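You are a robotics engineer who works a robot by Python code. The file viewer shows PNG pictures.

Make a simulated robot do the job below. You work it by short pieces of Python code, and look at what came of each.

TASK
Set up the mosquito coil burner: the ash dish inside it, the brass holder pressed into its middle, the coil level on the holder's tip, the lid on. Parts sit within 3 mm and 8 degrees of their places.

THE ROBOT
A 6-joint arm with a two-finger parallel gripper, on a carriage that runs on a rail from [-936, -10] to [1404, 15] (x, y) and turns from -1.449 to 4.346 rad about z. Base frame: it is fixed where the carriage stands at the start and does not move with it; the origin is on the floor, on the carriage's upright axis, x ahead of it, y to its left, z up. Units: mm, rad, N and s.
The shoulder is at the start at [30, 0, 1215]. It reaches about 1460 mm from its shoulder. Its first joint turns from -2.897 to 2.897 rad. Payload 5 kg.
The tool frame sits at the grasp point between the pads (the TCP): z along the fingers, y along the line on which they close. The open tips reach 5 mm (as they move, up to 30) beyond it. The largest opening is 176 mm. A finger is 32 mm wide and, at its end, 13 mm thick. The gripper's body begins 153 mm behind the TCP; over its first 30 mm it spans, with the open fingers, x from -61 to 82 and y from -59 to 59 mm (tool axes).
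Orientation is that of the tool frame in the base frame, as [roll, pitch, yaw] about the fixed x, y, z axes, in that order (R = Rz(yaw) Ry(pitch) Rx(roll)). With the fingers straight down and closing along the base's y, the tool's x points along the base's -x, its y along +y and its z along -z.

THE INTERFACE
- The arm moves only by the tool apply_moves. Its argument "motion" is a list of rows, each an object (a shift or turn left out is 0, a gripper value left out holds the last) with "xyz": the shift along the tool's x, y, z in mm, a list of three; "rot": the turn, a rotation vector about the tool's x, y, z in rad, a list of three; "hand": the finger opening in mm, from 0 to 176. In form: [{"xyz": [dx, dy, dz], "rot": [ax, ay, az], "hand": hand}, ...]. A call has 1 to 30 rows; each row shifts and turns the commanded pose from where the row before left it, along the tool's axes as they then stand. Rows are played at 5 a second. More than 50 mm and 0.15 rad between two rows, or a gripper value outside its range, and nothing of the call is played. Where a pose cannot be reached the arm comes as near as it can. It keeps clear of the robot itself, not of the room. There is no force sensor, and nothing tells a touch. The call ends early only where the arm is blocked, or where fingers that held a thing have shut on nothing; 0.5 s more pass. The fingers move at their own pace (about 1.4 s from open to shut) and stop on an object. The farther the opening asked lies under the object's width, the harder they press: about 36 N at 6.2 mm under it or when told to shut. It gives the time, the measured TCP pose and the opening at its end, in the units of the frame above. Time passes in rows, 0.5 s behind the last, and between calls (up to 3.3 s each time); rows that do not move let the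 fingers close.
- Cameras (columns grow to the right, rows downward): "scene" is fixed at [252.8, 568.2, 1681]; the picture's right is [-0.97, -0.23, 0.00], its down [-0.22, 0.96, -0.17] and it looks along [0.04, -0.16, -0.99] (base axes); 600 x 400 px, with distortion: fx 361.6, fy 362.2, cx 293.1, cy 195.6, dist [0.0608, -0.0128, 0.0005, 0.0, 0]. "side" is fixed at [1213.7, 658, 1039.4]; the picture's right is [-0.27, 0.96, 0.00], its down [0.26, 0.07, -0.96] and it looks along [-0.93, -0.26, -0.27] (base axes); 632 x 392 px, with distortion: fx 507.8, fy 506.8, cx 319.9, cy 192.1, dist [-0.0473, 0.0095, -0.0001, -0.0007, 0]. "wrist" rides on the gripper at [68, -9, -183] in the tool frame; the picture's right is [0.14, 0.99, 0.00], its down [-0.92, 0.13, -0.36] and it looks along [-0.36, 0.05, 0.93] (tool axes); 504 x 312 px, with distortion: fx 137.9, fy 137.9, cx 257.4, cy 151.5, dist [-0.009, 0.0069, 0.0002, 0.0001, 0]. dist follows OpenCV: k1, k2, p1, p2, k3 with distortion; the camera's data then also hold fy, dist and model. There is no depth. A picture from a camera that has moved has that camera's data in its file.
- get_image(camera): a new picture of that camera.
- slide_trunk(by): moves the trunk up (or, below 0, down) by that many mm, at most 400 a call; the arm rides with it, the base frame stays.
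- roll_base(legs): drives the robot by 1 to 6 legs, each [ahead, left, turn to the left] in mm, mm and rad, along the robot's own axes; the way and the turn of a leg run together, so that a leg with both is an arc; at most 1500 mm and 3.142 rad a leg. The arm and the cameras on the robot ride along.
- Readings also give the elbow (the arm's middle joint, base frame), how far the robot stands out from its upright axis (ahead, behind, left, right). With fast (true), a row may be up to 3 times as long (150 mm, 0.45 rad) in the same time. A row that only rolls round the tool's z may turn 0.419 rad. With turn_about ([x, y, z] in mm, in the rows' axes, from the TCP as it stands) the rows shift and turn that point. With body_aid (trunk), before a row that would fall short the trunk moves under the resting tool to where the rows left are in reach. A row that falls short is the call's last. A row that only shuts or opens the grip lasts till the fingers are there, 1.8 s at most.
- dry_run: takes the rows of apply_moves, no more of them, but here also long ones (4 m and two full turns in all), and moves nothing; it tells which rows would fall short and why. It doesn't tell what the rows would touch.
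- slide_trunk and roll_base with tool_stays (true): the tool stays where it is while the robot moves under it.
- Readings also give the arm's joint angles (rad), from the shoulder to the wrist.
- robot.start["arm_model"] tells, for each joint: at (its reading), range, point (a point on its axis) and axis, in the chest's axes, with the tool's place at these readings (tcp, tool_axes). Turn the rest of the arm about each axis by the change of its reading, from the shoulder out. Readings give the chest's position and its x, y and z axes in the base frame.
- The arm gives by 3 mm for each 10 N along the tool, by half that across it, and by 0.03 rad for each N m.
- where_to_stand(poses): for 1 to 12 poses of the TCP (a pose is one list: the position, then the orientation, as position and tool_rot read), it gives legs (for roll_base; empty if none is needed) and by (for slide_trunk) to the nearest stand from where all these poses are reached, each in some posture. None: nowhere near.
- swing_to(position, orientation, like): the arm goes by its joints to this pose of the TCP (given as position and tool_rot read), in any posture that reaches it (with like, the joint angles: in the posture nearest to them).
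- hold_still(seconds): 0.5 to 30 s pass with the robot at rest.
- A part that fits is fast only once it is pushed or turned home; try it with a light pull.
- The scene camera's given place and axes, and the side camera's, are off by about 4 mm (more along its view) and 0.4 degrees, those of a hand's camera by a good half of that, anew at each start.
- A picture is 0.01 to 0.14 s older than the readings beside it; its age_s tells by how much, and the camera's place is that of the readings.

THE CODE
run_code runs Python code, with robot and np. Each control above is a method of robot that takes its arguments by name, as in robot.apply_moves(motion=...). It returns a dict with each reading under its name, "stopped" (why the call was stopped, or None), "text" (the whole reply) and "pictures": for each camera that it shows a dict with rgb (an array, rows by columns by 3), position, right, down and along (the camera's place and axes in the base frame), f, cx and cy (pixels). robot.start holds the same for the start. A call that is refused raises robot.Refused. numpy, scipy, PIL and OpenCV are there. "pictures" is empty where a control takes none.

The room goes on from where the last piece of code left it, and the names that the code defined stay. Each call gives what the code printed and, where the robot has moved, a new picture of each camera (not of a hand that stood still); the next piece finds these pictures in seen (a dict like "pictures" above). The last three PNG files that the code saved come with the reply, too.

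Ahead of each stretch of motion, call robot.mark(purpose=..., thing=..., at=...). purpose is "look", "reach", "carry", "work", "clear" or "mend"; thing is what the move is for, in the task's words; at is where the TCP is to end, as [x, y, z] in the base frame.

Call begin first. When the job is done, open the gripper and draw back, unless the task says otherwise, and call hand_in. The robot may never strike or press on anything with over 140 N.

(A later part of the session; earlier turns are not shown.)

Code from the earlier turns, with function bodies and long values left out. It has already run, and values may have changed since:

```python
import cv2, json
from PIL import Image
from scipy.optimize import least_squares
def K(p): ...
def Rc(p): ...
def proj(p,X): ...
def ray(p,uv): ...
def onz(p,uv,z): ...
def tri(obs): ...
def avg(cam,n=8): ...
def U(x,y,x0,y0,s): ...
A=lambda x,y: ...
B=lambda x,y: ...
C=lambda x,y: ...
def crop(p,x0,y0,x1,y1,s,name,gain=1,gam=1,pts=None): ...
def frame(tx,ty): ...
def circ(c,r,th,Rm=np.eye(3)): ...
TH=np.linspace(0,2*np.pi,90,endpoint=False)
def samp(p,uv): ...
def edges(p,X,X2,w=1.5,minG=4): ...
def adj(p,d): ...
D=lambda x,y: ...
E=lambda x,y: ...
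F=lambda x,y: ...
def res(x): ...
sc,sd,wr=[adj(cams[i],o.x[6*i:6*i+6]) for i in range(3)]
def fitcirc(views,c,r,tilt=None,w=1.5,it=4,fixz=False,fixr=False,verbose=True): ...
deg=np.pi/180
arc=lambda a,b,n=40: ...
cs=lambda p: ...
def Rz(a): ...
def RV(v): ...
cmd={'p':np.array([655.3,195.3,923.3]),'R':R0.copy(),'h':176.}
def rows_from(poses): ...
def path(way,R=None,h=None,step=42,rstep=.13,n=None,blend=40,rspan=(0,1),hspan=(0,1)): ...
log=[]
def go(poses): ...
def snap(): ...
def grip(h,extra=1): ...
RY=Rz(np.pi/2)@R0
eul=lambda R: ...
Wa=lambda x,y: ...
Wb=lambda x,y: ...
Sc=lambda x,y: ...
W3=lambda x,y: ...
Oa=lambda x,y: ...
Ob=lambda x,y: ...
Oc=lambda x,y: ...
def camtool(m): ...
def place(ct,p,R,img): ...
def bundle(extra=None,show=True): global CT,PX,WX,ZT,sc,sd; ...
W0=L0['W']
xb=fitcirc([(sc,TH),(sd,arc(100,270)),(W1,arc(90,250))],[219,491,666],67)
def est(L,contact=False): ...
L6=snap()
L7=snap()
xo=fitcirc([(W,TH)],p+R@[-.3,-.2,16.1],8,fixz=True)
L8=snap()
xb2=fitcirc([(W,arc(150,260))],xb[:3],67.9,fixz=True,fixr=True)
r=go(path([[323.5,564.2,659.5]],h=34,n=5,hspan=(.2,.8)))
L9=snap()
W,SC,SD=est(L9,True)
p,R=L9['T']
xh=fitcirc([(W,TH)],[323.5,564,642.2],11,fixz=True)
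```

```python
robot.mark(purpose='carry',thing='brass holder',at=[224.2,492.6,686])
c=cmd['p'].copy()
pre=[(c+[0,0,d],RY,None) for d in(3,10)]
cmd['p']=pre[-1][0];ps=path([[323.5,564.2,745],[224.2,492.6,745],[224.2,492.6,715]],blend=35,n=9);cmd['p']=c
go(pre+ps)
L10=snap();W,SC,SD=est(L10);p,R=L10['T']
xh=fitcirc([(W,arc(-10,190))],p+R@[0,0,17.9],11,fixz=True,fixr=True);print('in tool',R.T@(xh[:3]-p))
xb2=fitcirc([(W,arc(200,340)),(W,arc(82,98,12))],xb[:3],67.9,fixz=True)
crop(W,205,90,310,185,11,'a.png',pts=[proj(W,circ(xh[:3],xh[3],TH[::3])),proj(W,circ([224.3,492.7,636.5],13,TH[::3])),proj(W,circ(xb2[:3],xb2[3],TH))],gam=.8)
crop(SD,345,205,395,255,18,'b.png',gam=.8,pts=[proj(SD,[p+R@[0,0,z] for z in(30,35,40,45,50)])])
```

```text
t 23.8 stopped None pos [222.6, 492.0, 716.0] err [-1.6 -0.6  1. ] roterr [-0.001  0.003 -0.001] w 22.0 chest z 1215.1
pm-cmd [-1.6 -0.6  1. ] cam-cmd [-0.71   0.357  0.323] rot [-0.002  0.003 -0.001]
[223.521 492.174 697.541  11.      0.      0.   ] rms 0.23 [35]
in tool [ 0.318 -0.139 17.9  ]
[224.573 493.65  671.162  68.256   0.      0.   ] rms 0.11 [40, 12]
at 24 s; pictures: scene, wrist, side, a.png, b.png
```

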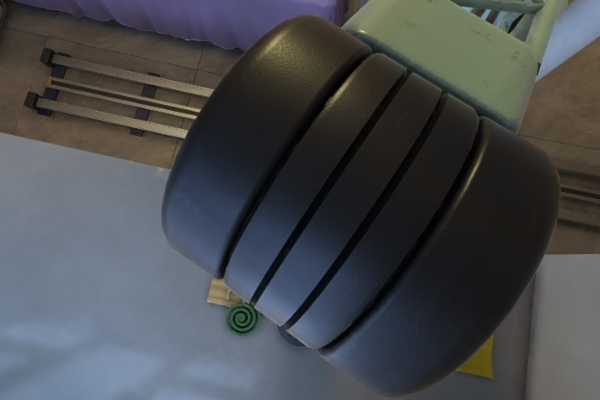

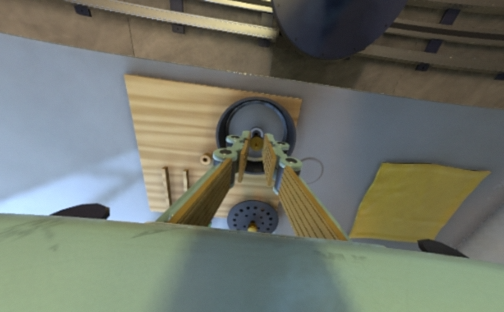

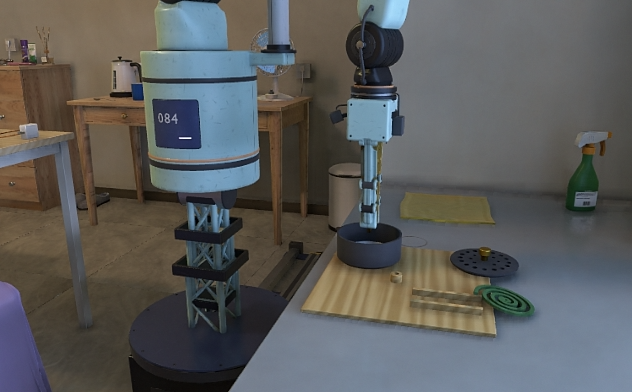

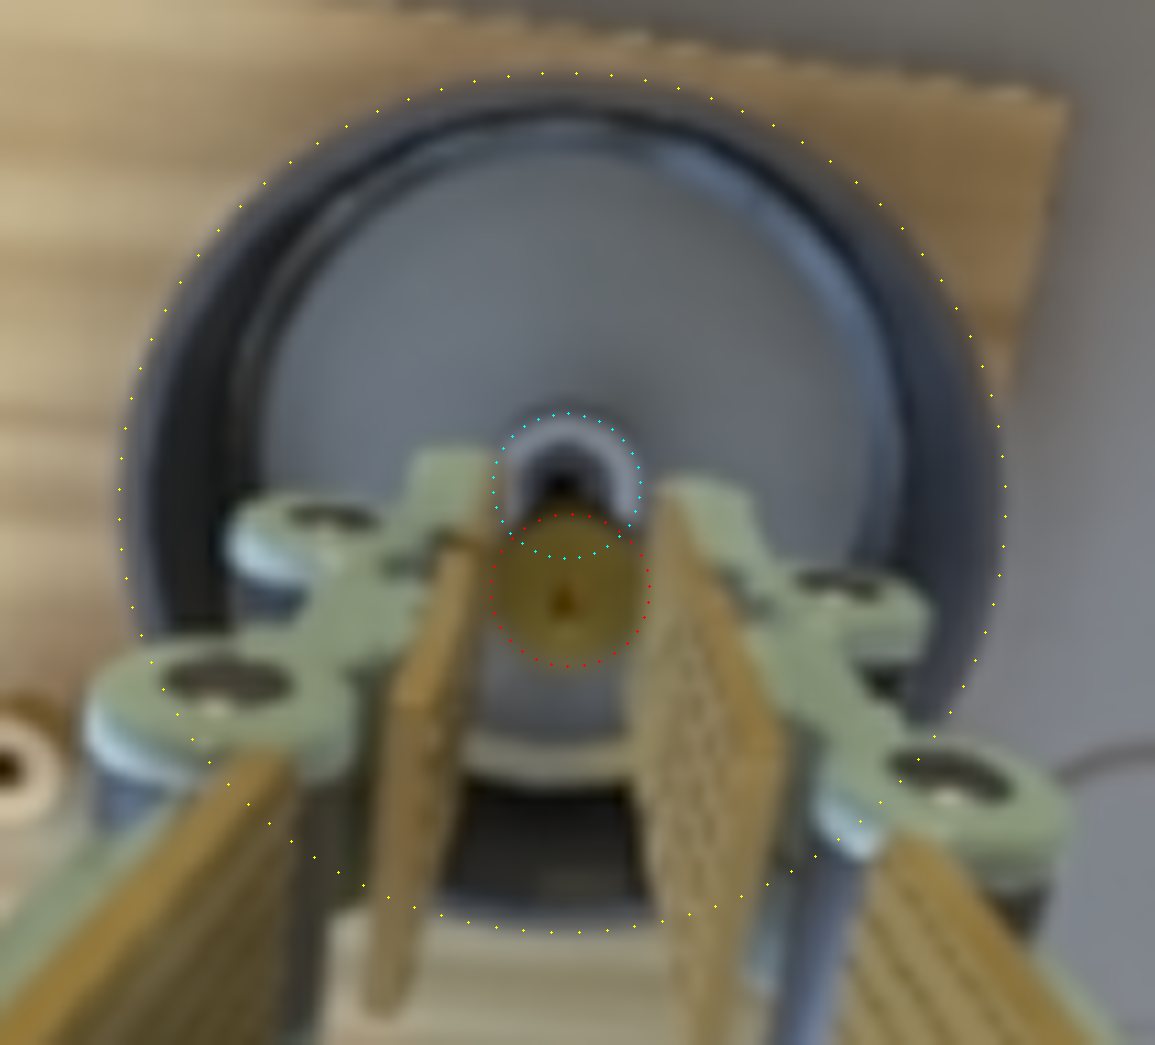

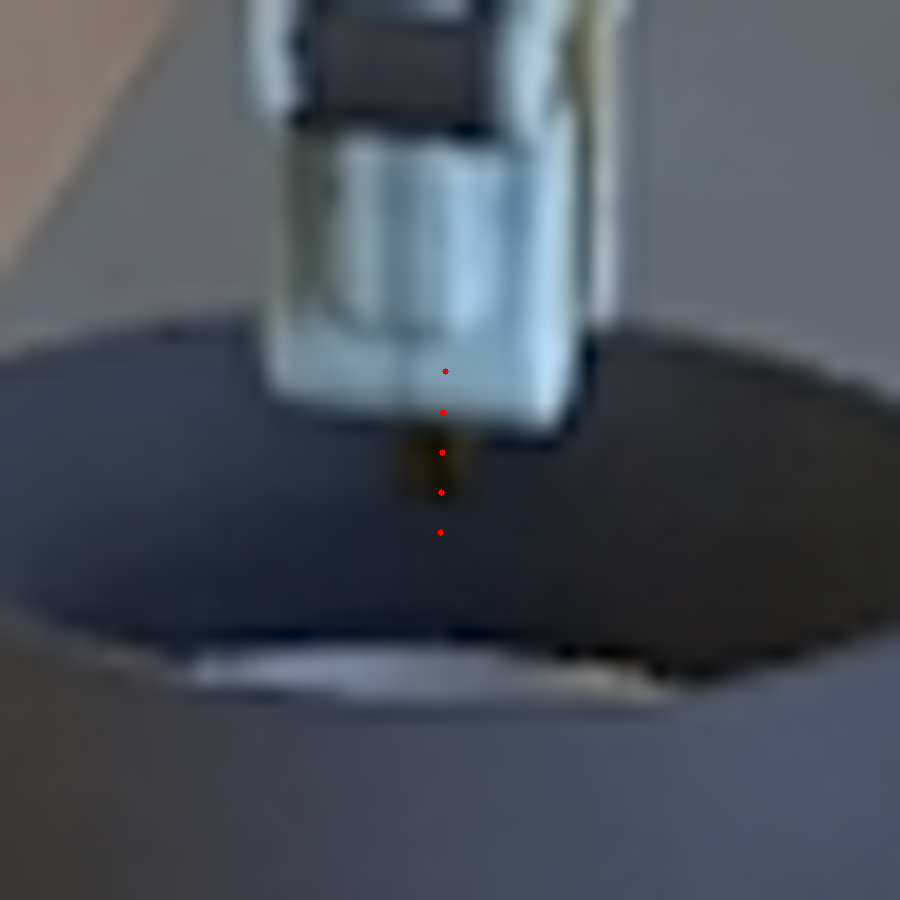

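```python
go(path([[224.5,492.9,686]],n=4))
L11=snap();W,SC,SD=est(L11);p,R=L11['T']
def rimfit(W,z=671.2,arcs=((190,350,50),(82,98,14))):
    return fitcirc([(W,arc(*a)) for a in arcs],[224.3,492.8,z],67.95,fixr=True)
xh=fitcirc([(W,arc(-10,190))],p+R@[0,0,17.9],11,fixz=True,fixr=True);print('in tool',R.T@(xh[:3]-p))
xb2=rimfit(W)
xo=fitcirc([(W,arc(225,315))],[224.3,492.8,xb2[2]-34.7],13,fixz=True,fixr=True)
print('peg',p+R@[.2,-.1,45])
for L in(L6,L7):
    x=rimfit(L['W']);print(' rim-tcp',x[:3]-L['T'][0])
print(' rim-tcp now',xb2[:3]-p)
crop(W,205,90,310,190,11,'a.png',pts=[proj(W,circ(xh[:3],xh[3],TH[::3])),proj(W,circ(xo[:3],13,TH[::3])),proj(W,circ(xb2[:3],xb2[3],TH))],gam=.8)
```

```text
t 25.0 stopped None pos [223.3, 492.3, 686.0] err [-1.2 -0.6  0. ] roterr [-0.001  0.002 -0.001] w 22.0 chest z 1215.1
pm-cmd [-1.2 -0.6  0. ] cam-cmd [0.4   0.52  1.229] rot [-0.001  0.001 -0.001]
[224.413 492.32  668.51   11.      0.      0.   ] rms 0.22 [34]
in tool [ 0.532 -0.198 17.9  ]
[224.744 492.71  671.426  67.95    0.      0.   ] rms 0.09 [50, 14]
[224.692 492.637 636.726  13.      0.      0.   ] rms 0.08 [35]
peg [224.288 492.62  641.41 ]
[224.47  492.47  671.178  67.95    0.      0.   ] rms 0.11 [50, 14]
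 rim-tcp [-1.114 -0.211 -5.053]
[224.291 492.852 671.175  67.95    0.      0.   ] rms 0.12 [50, 14]
 rim-tcp [ 0.14   0.243 18.55 ]
 rim-tcp now [  0.51   -0.163 -14.983]
at 25 s; pictures: scene, wrist, side, a.png
```

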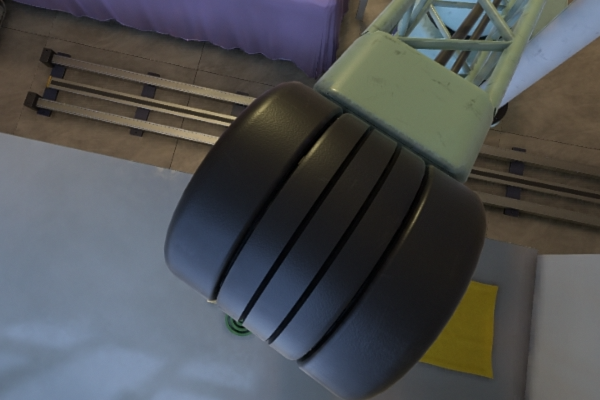

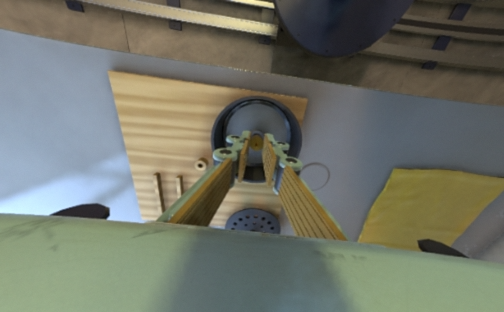

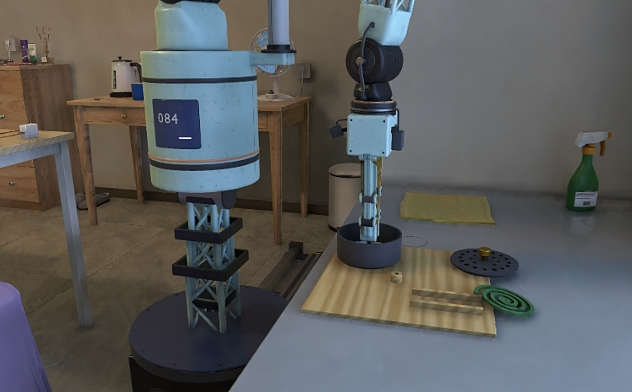

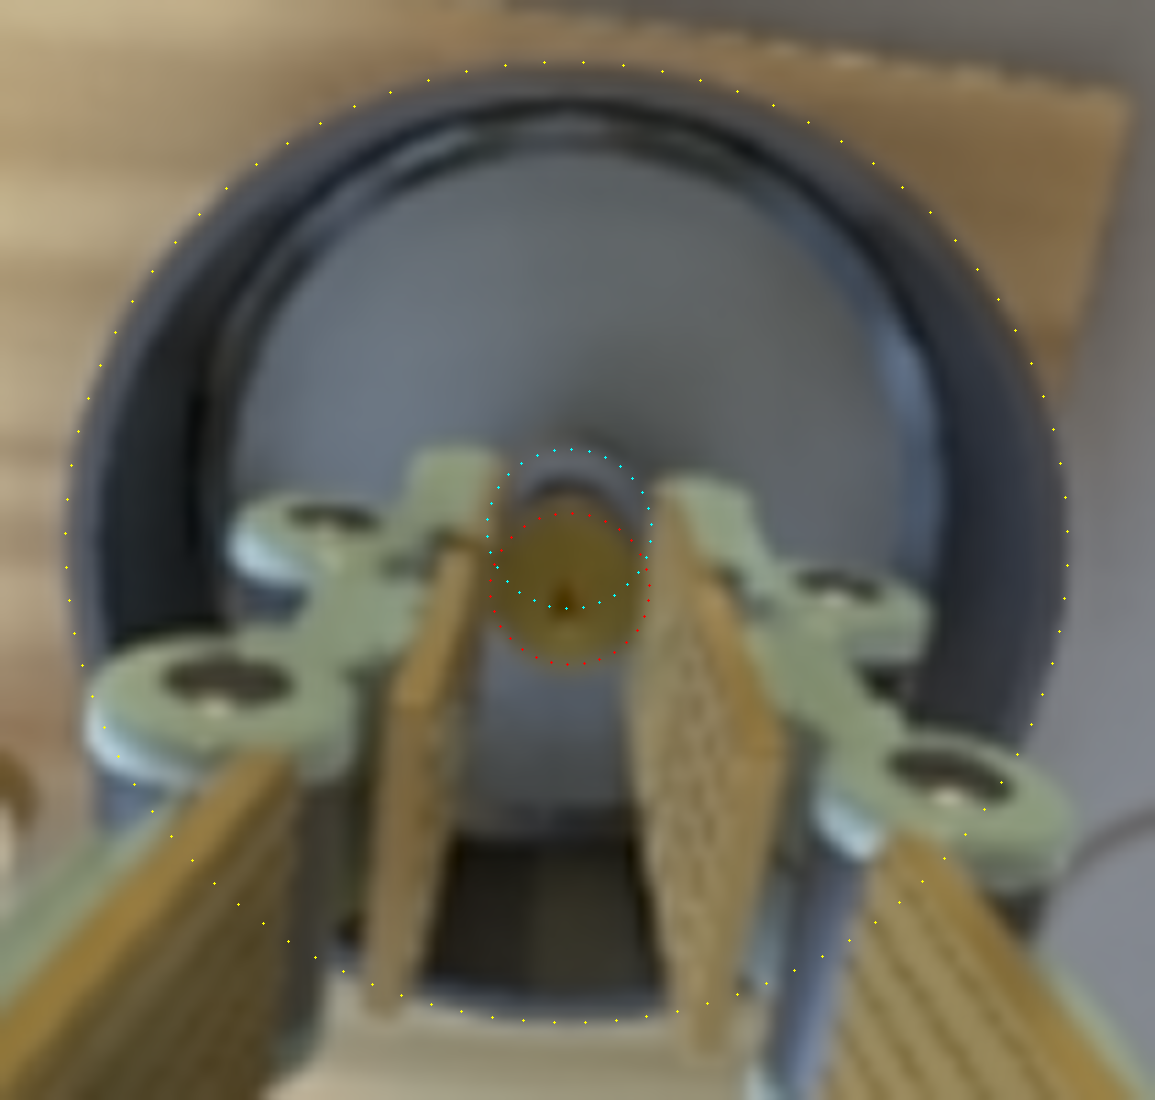

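```python
robot.mark(purpose='work',thing='brass holder',at=[224.7,492.9,666.5])
r=go(path([[224.7,492.9,675]],n=4))
def relz():
    L=snap();W,SC,SD=est(L,True);p,R=L['T'];x=rimfit(W);print('  TCP z by rim',671.2+p[2]-x[2],'xy off',p[:2]-x[:2])
    xh=fitcirc([(W,arc(-10,190))],p+R@[0,0,17.9],11,fixz=True,fixr=True,verbose=False);print('  holder in tool',R.T@(xh[:3]-p))
    return L,671.2+p[2]-x[2]
L12,z=relz()
if z<677.5:
    go(path([[224.7,492.9,657]],n=6))
    L13,z=relz()
W=log[-1]['W']
crop(W,205,90,310,190,11,'a.png',gam=.8)
```

```text
t 26.1 stopped None pos [223.3, 492.6, 675.3] err [-1.4 -0.3  0.3] roterr [-0.001  0.003 -0.001] w 22.0 chest z 1215.1
pm-cmd [-1.4 -0.3  0.3] cam-cmd [1.315 0.124 0.946] rot [-0.001  0.002 -0.   ]
[224.691 492.689 670.575  67.95    0.      0.   ] rms 0.11 [50, 14]
  TCP z by rim 676.2484383433587 xy off [-0.033  0.124]
  holder in tool [ 0.375 -0.012 17.9  ]
t 27.6 stopped None pos [223.4, 492.0, 663.7] err [-1.3 -0.9  6.7] roterr [-0.001  0.003 -0.001] w 22.0 chest z 1215.1
pm-cmd [-1.3 -0.9  6.7] cam-cmd [0.444 0.671 7.851] rot [-0.003  0.003 -0.001]
[224.275 492.709 672.084  67.95    0.      0.   ] rms 0.14 [50, 14]
  TCP z by rim 663.3911547760173 xy off [-0.003  0.076]
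  holder in tool [-1.074  0.48  17.898]
at 28 s; pictures: scene, wrist, side, a.png
```

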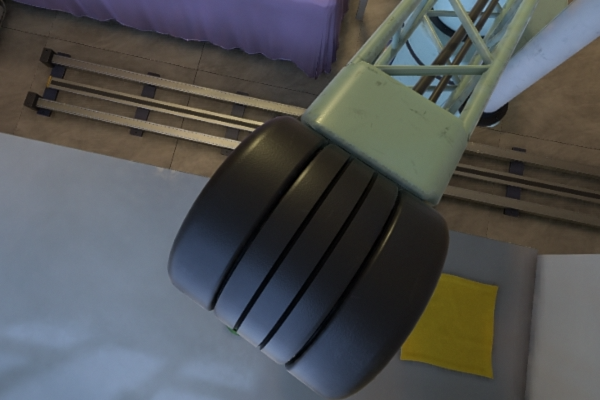

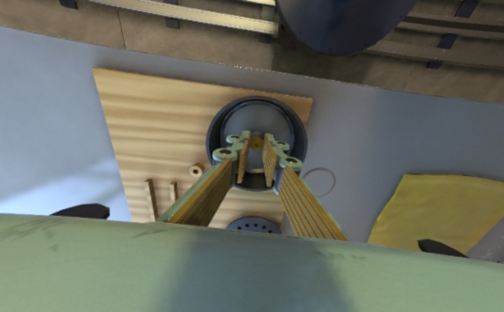

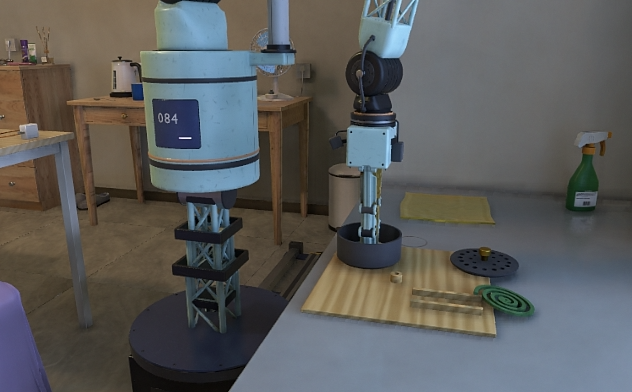

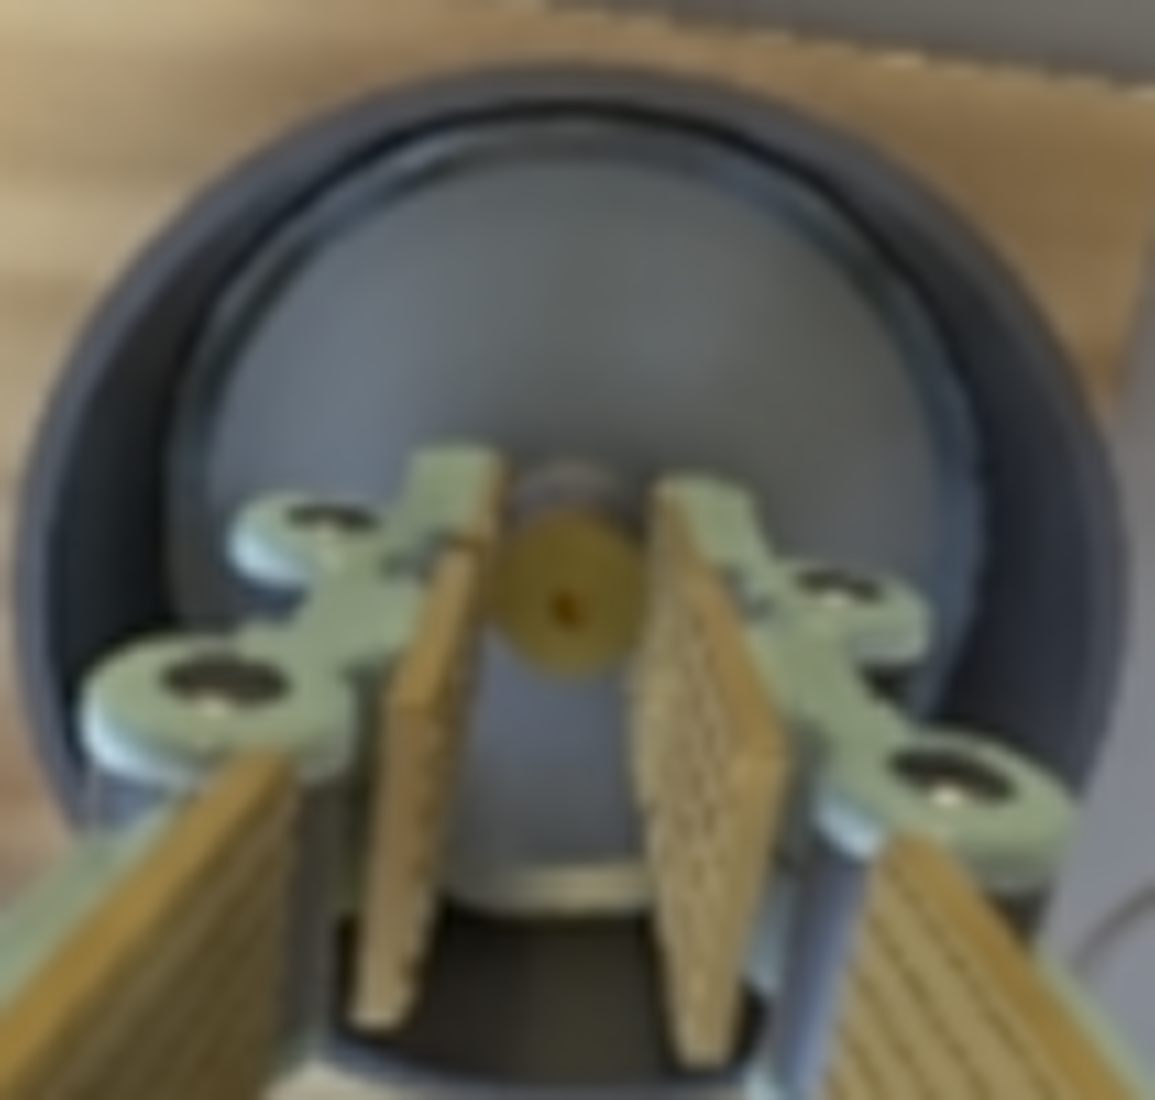

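```python
def toolimg(L,z,xr=(-25,25),yr=(-20,20),s=.1,ch=None):
    q=dict(CT);q['rgbf']=L['wr']['rgbf'];q['rgb']=L['wr']['rgb']
    xs=np.arange(xr[1],xr[0],-s);ys=np.arange(*yr,s)
    X,Y=np.meshgrid(xs,ys,indexing='ij')
    uv=proj(q,np.c_[X.ravel(),Y.ravel(),np.full(X.size,z)]).reshape(X.shape+(2,))
    return samp(q,uv),xs,ys
ims=[]
for L in(L9,L10,L11,L12,L13):
    im,xs,ys=toolimg(L,17.9,yr=(-13,13));ims.append(im)
    pr=im[:,np.abs(ys)<2.5].mean(1);yb=(pr[:,0]+pr[:,1])/2-pr[:,2]
    a=yb[(xs<-5)&(xs>-7)].mean();b=yb[(xs<-17)&(xs>-21)].mean();m=(xs<-7)&(xs>-17)
    e=xs[m][np.argmin(np.abs(yb[m]-(a+b)/2))]
    g=im[...,1];mm=(np.abs(xs+2.5)<4.5)[:,None]&(np.abs(ys)<4)[None,:]
    w=np.clip(np.median(g[mm])-g-3,0,None)*mm
    print('far edge',e.round(2),'dot',((w*xs[:,None]).sum()/w.sum()).round(2),((w*ys[None]).sum()/w.sum()).round(2))
Image.fromarray((np.clip(np.hstack(ims)/255*1.4,0,1)*255).astype(np.uint8)).save('a.png')
print(CT['position'])
```

```text
far edge -10.4 dot -1.23 -0.83
far edge -10.9 dot -1.27 -0.89
far edge -10.7 dot -1.23 -0.83
far edge -10.8 dot -1.2 -0.87
far edge -12.1 dot -2.36 -0.42
[  64.629   -7.631 -181.865]
at 28 s; pictures: a.png
```

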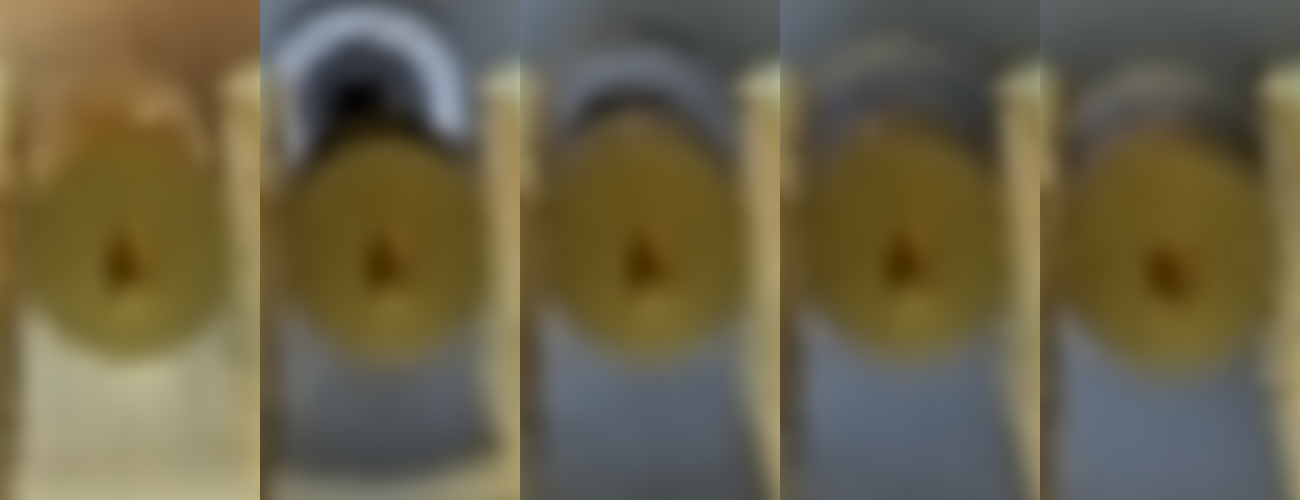

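```python
robot.mark(purpose='work',thing='brass holder',at=[224.7,492.9,665.5])
go(path([[224.7,492.9,665.5]],n=3))
L14,z=relz()
def hdot(L):
    im,xs,ys=toolimg(L,17.9,yr=(-13,13))
    pr=im[:,np.abs(ys)<2.5].mean(1);yb=(pr[:,0]+pr[:,1])/2-pr[:,2]
    a=yb[(xs<-5)&(xs>-7)].mean();b=yb[(xs<-17)&(xs>-21)].mean();m=(xs<-7)&(xs>-17)
    e=xs[m][np.argmin(np.abs(yb[m]-(a+b)/2))]
    g=im[...,1];mm=(np.abs(xs+2.5)<4.5)[:,None]&(np.abs(ys)<4)[None,:]
    w=np.clip(np.median(g[mm])-g-3,0,None)*mm
    print('far edge',e.round(2),'dot',((w*xs[:,None]).sum()/w.sum()).round(2),((w*ys[None]).sum()/w.sum()).round(2))
hdot(L13);hdot(L14)
for L in(L11,L13,L14):
    x=fitcirc([(L['SD'],arc(-50,60))],[224.3,492.7,620],67.9,fixr=True,fixz=True)
crop(L13['SD'],325,210,415,280,10,'a.png');crop(L14['SD'],325,210,415,280,10,'b.png')
```

```text
t 28.4 stopped None pos [223.9, 491.9, 663.8] err [-0.8 -1.  -1.7] roterr [-0.002  0.004 -0.   ] w 22.0 chest z 1214.8
pm-cmd [-0.8 -1.  -1.7] cam-cmd [ 1.303  0.506 -0.365] rot [-0.003  0.003 -0.001]
[224.897 492.554 672.394  67.95    0.      0.   ] rms 0.14 [50, 14]
  TCP z by rim 663.2735138661856 xy off [0.055 0.099]
  holder in tool [-0.802  0.199 17.898]
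far edge -12.1 dot -2.36 -0.42
far edge -12.2 dot -2.36 -0.5
[229.044 494.282 620.     67.9     0.      0.   ] rms 0.25 [40]
[229.252 494.438 620.     67.9     0.      0.   ] rms 0.24 [40]
[229.455 494.252 620.     67.9     0.      0.   ] rms 0.23 [40]
at 28 s; pictures: scene, wrist, side, a.png, b.png
```

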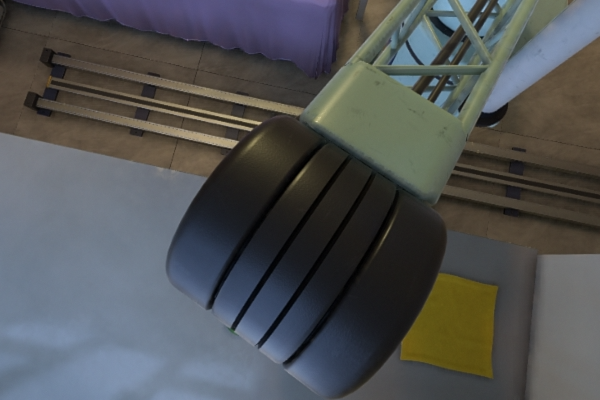

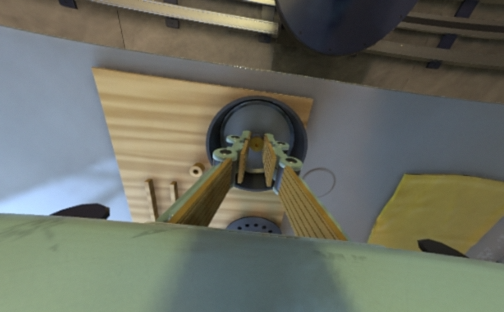

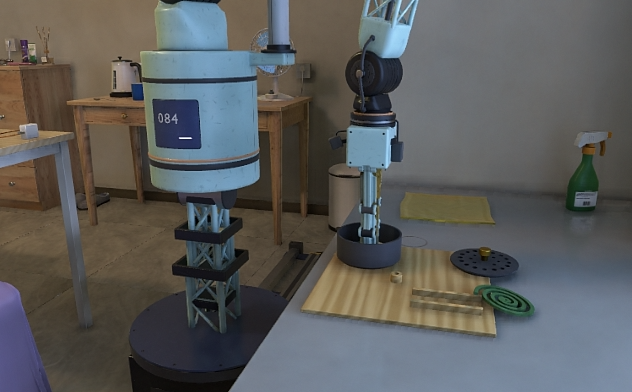

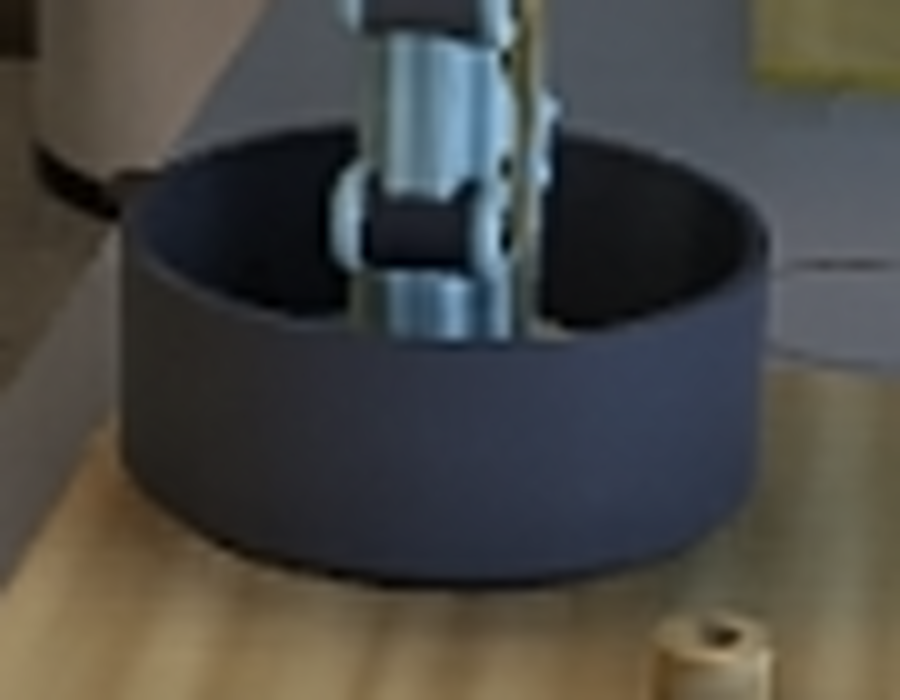

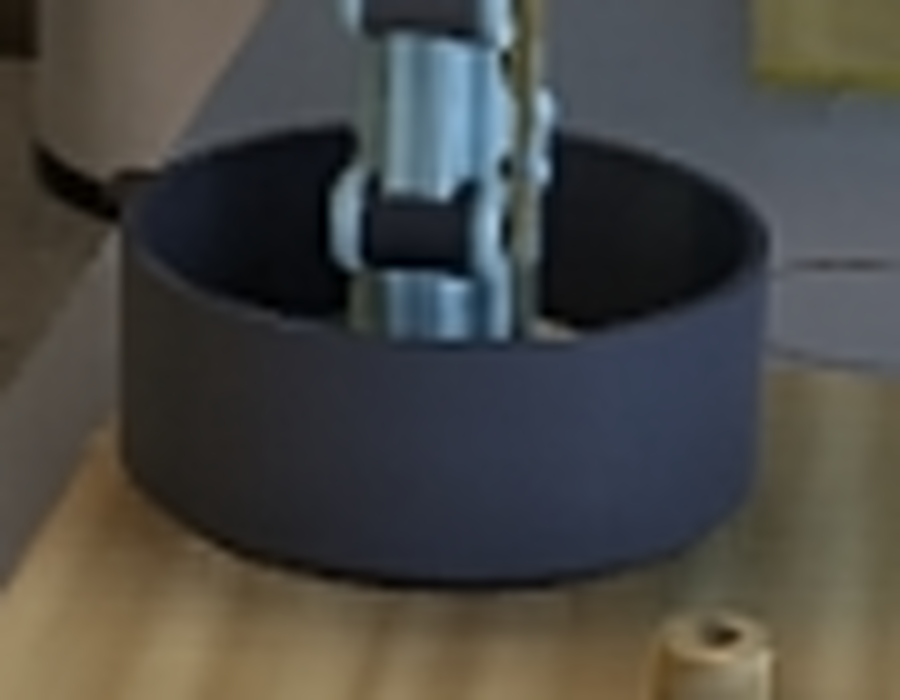

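```python
def green(p):
    q=dict(p);im=p['rgbf'];g=(im[...,1]-(im[...,0]+im[...,2])/2);q['rgbf']=np.stack([g*3]*3,-1);return q
# spiral: angle th in coil plane (base axes), outer edge r = r0 + b*(th)/(2pi); end near th=-95deg
def spiral(x,th,dr=0,dz=0):
    r=x[5]+x[6]*th/(2*np.pi)+dr
    return x[:3]+np.c_[r*np.cos(th),r*np.sin(th),0*th+dz]@frame(x[3],x[4]).T
def rect(p,x,half=70,s=.2,dz=0):
    a=np.arange(-half,half,s);X,Y=np.meshgrid(a,-a)
    P=x[:3]+np.c_[X.ravel(),Y.ravel(),0*X.ravel()+dz]@frame(x[3],x[4]).T
    return samp(p,proj(p,P).reshape(X.shape+(2,)))
xc=np.r_[PX['coil'],-.27,0,47,14]
def showrect(ps,x,name,th=None,half=70,s=.25,dr=(0,)):
    ims=[]
    for p in ps:
        im=(np.clip(rect(p,x,half,s)/255,0,1)**.75*255).astype(np.uint8).copy()
        if th is not None:
          for d in dr:
            r=x[5]+x[6]*th/(2*np.pi)+d
            for u,v in zip(r*np.cos(th),r*np.sin(th)):cv2.circle(im,(int(round((u+half)/s)),int(round((half-v)/s))),1,(255,0,0) if d==0 else (255,255,0),-1)
        cv2.drawMarker(im,(int(half/s),int(half/s)),(255,0,255),cv2.MARKER_CROSS,6)
        ims.append(im)
    if len(ims)==4:out=np.vstack([np.hstack(ims[:2]),np.hstack(ims[2:])])
    else:out=np.hstack(ims)
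    Image.fromarray(out).save(name)
showrect([sc,sd,L8['W'],W0],xc,'a.png',arc(-90,265,70))
```

```text
at 28 s; pictures: a.png
```

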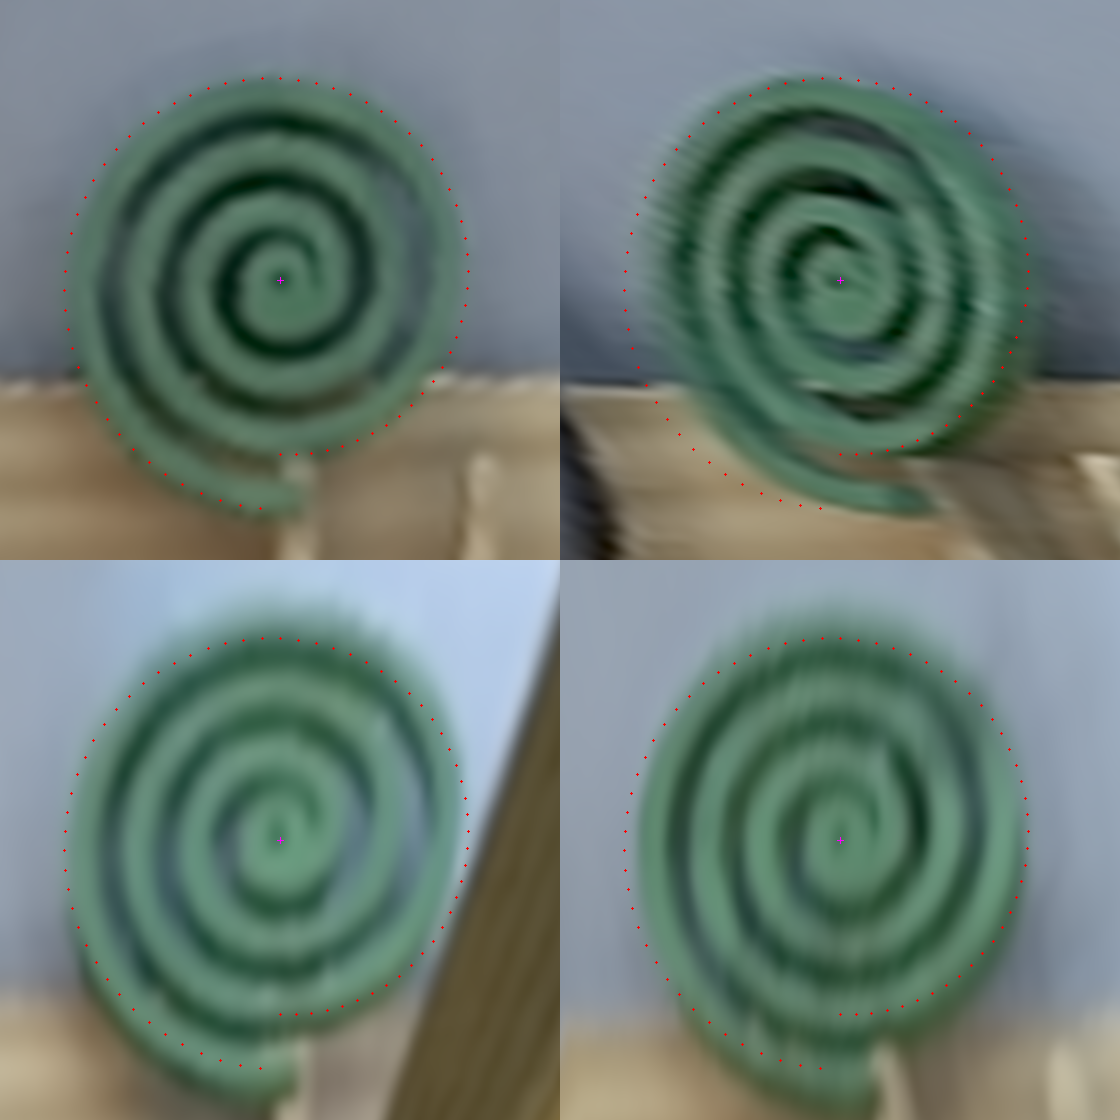

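```python
def fitcoil(vw,x,t=5.,it=6,w=2,off=.3,free=None,verbose=True,freet=True):
    x=np.r_[x[:7],t];free=np.ones(8,bool) if free is None else np.array(free,bool);nf=free.sum()
    offs=np.zeros((len(vw),2))
    for k in range(it):
        ob=[]
        for (p,th),o_ in zip(vw,offs):
            Rm=frame(x[3],x[4]);nrm=np.c_[np.cos(th),np.sin(th),0*th]@Rm.T
            vis=(((p['position']-spiral(x,th))*nrm).sum(1)>0)*1.
            q=green(p);q['cx']=q['cx']+o_[0];q['cy']=q['cy']+o_[1]
            if p.get('raw'):q['rgbf']=p['rgbf']
            e,n,ok=edges(q,spiral(x,th,0,-vis*x[7]),spiral(x,th+.01,0,-vis*x[7]),w if k<it-2 else 1.2)
            ob.append((p,th[ok],vis[ok],e[ok],n[ok]))
        def f(y):
            z=x.copy();z[free]=y[:nf];O=y[nf:].reshape(-1,2)
            return np.concatenate([((proj(p,spiral(z,th,0,-v*z[7]))+o_-e)*n).sum(1) for (p,th,v,e,n),o_ in zip(ob,O)]+[O.ravel()/off*.5])
        o=least_squares(f,np.r_[x[free],offs.ravel()],loss='soft_l1',f_scale=.3,x_scale='jac');x[free]=o.x[:nf];offs=o.x[nf:].reshape(-1,2)
    if verbose:print(x,'rms',np.sqrt(np.mean(o.fun**2)).round(2),offs.ravel(),[len(q[1]) for q in ob])
    return x
tha=arc(-60,262,70)
xc=fitcoil([(sc,tha),(sd,arc(-40,262,70)),(L8['W'],tha),(W0,tha)],np.r_[PX['coil'],-.22,0,47,14])
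raw=lambda p:dict(p,raw=1)
xc2=fitcoil([(raw(sc),tha),(raw(sd),arc(-40,262,70)),(raw(L8['W']),tha),(raw(W0),tha)],xc,xc[7],w=1)
showrect([sc,sd,L8['W'],W0],xc,'a.png',arc(-1080,275,300),dr=(0,-8))
```

```text
[364.808 761.736 621.502  -0.207  -0.044  45.105  14.64    4.243] rms 0.16 [-0.037 -0.03  -0.213 -0.142  0.217  0.579  0.288  0.052] [70, 70, 70, 70]
[363.773 761.134 621.573  -0.212  -0.056  46.414  11.984   4.654] rms 0.39 [-0.106  0.03  -0.106  0.108  0.104 -0.13   0.113  0.088] [69, 59, 49, 55]
at 28 s; pictures: a.png
```

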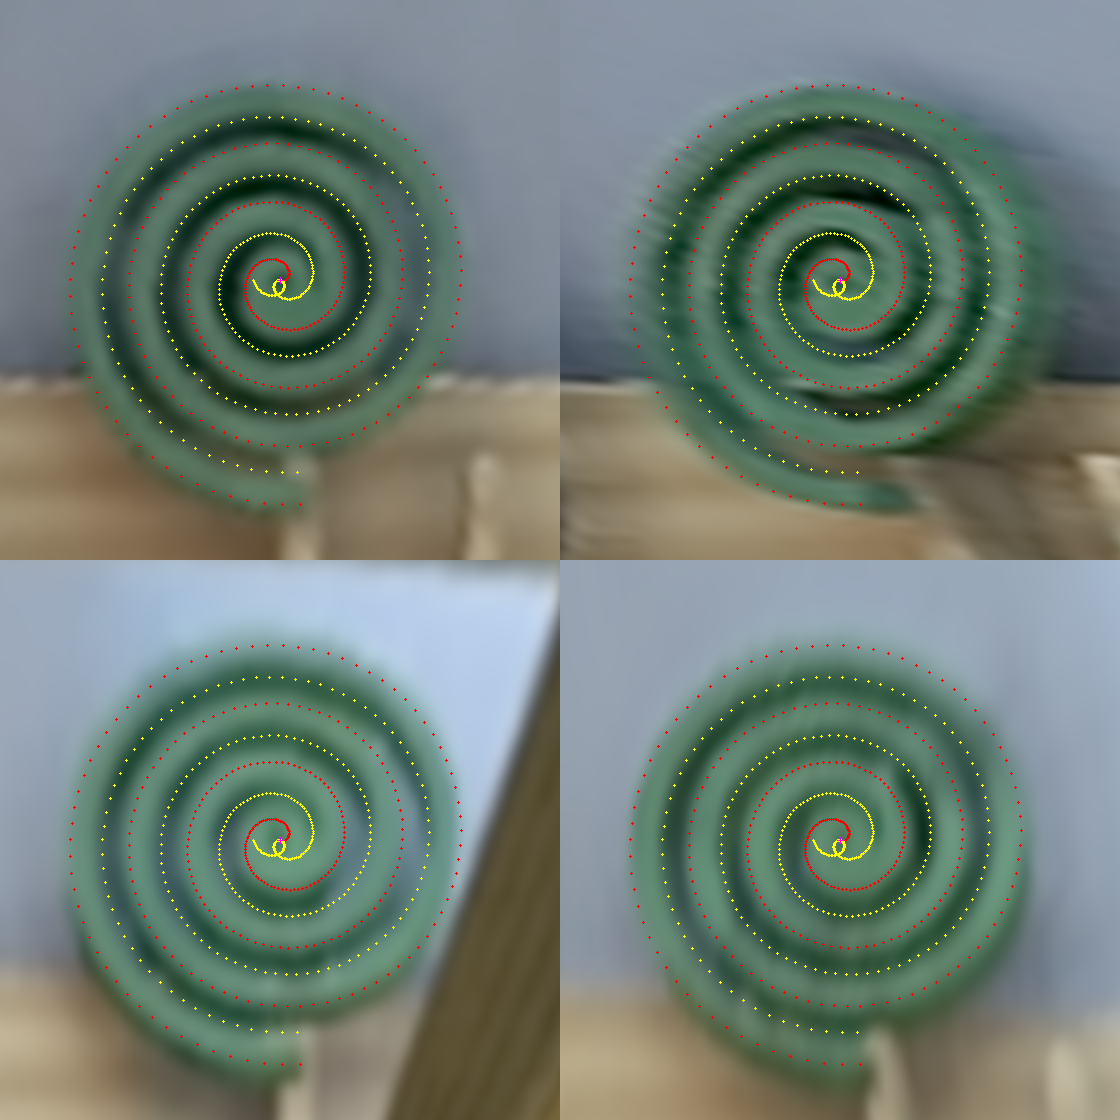

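```python
phi=-30*deg
Rm=frame(xc[3],xc[4]);nrm=Rm[:,2];RG=Rm@Rz(phi)@RY
gc=xc[:3]+RG[:,1]*3.66
pg=gc+nrm*(23.6-3.7);ppre=pg+nrm*28
print(pg,ppre,RG)
robot.mark(purpose='clear',thing='brass holder',at=[224.7,492.9,715])
c0=dict(cmd);cmd['h']=34
ps=path([[224.7,492.9,740],pg+nrm*90,ppre],R=RG,h=112,blend=45,n=15,rspan=(.2,.9),hspan=(.18,.75));cmd.update(c0)
print(robot.dry_run(motion=rows_from(ps))['text'])
grip(34,0)
robot.mark(purpose='reach',thing='coil',at=pg.tolist())
go(ps)
L15=snap();W,SC,SD=est(L15)
crop(W,185,85,335,195,8,'a.png',pts=[proj(W,spiral(xc,arc(-80,278,90))),proj(W,xc[:3])])
crop(SD,450,230,570,335,10,'b.png',gam=.8)
crop(SD,345,215,395,255,22,'c.png',gam=.6,pts=[proj(SD,[[224.5,492.7,z] for z in(648.7,654,660,666)])])
```

```text
[360.779 767.61  640.441] [359.553 773.376 667.813] [[-0.503 -0.863  0.044]
 [-0.85   0.485 -0.206]
 [ 0.156 -0.141 -0.978]]
would fall short: row 5, 6, 7, 8, 9, 10, 11, 12 (row 5: the arm can't take that pose from this posture; short by 9.0 mm and 0.017 rad; another posture of the arm reaches the last pose; with body_aid the robot looks for a place from which the rows are in reach)
t 29.2 stopped None pos [223.7, 492.7, 665.1] err [-1.  -0.2 -0.4] roterr [ 0.     0.002 -0.   ] w 34.3 chest z 1215.1
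t 31.2 stopped None pos [247.7, 543.0, 739.1] err [-111.853 -230.376   71.287] roterr [0.179 0.085 0.471] w 49.8 chest z 1215.0
pm-cmd [-111.853 -230.376   71.287] cam-cmd [-107.118 -230.462   72.119] rot [0.167 0.079 0.439]
at 31 s; pictures: scene, wrist, side, a.png, b.png, c.png
```

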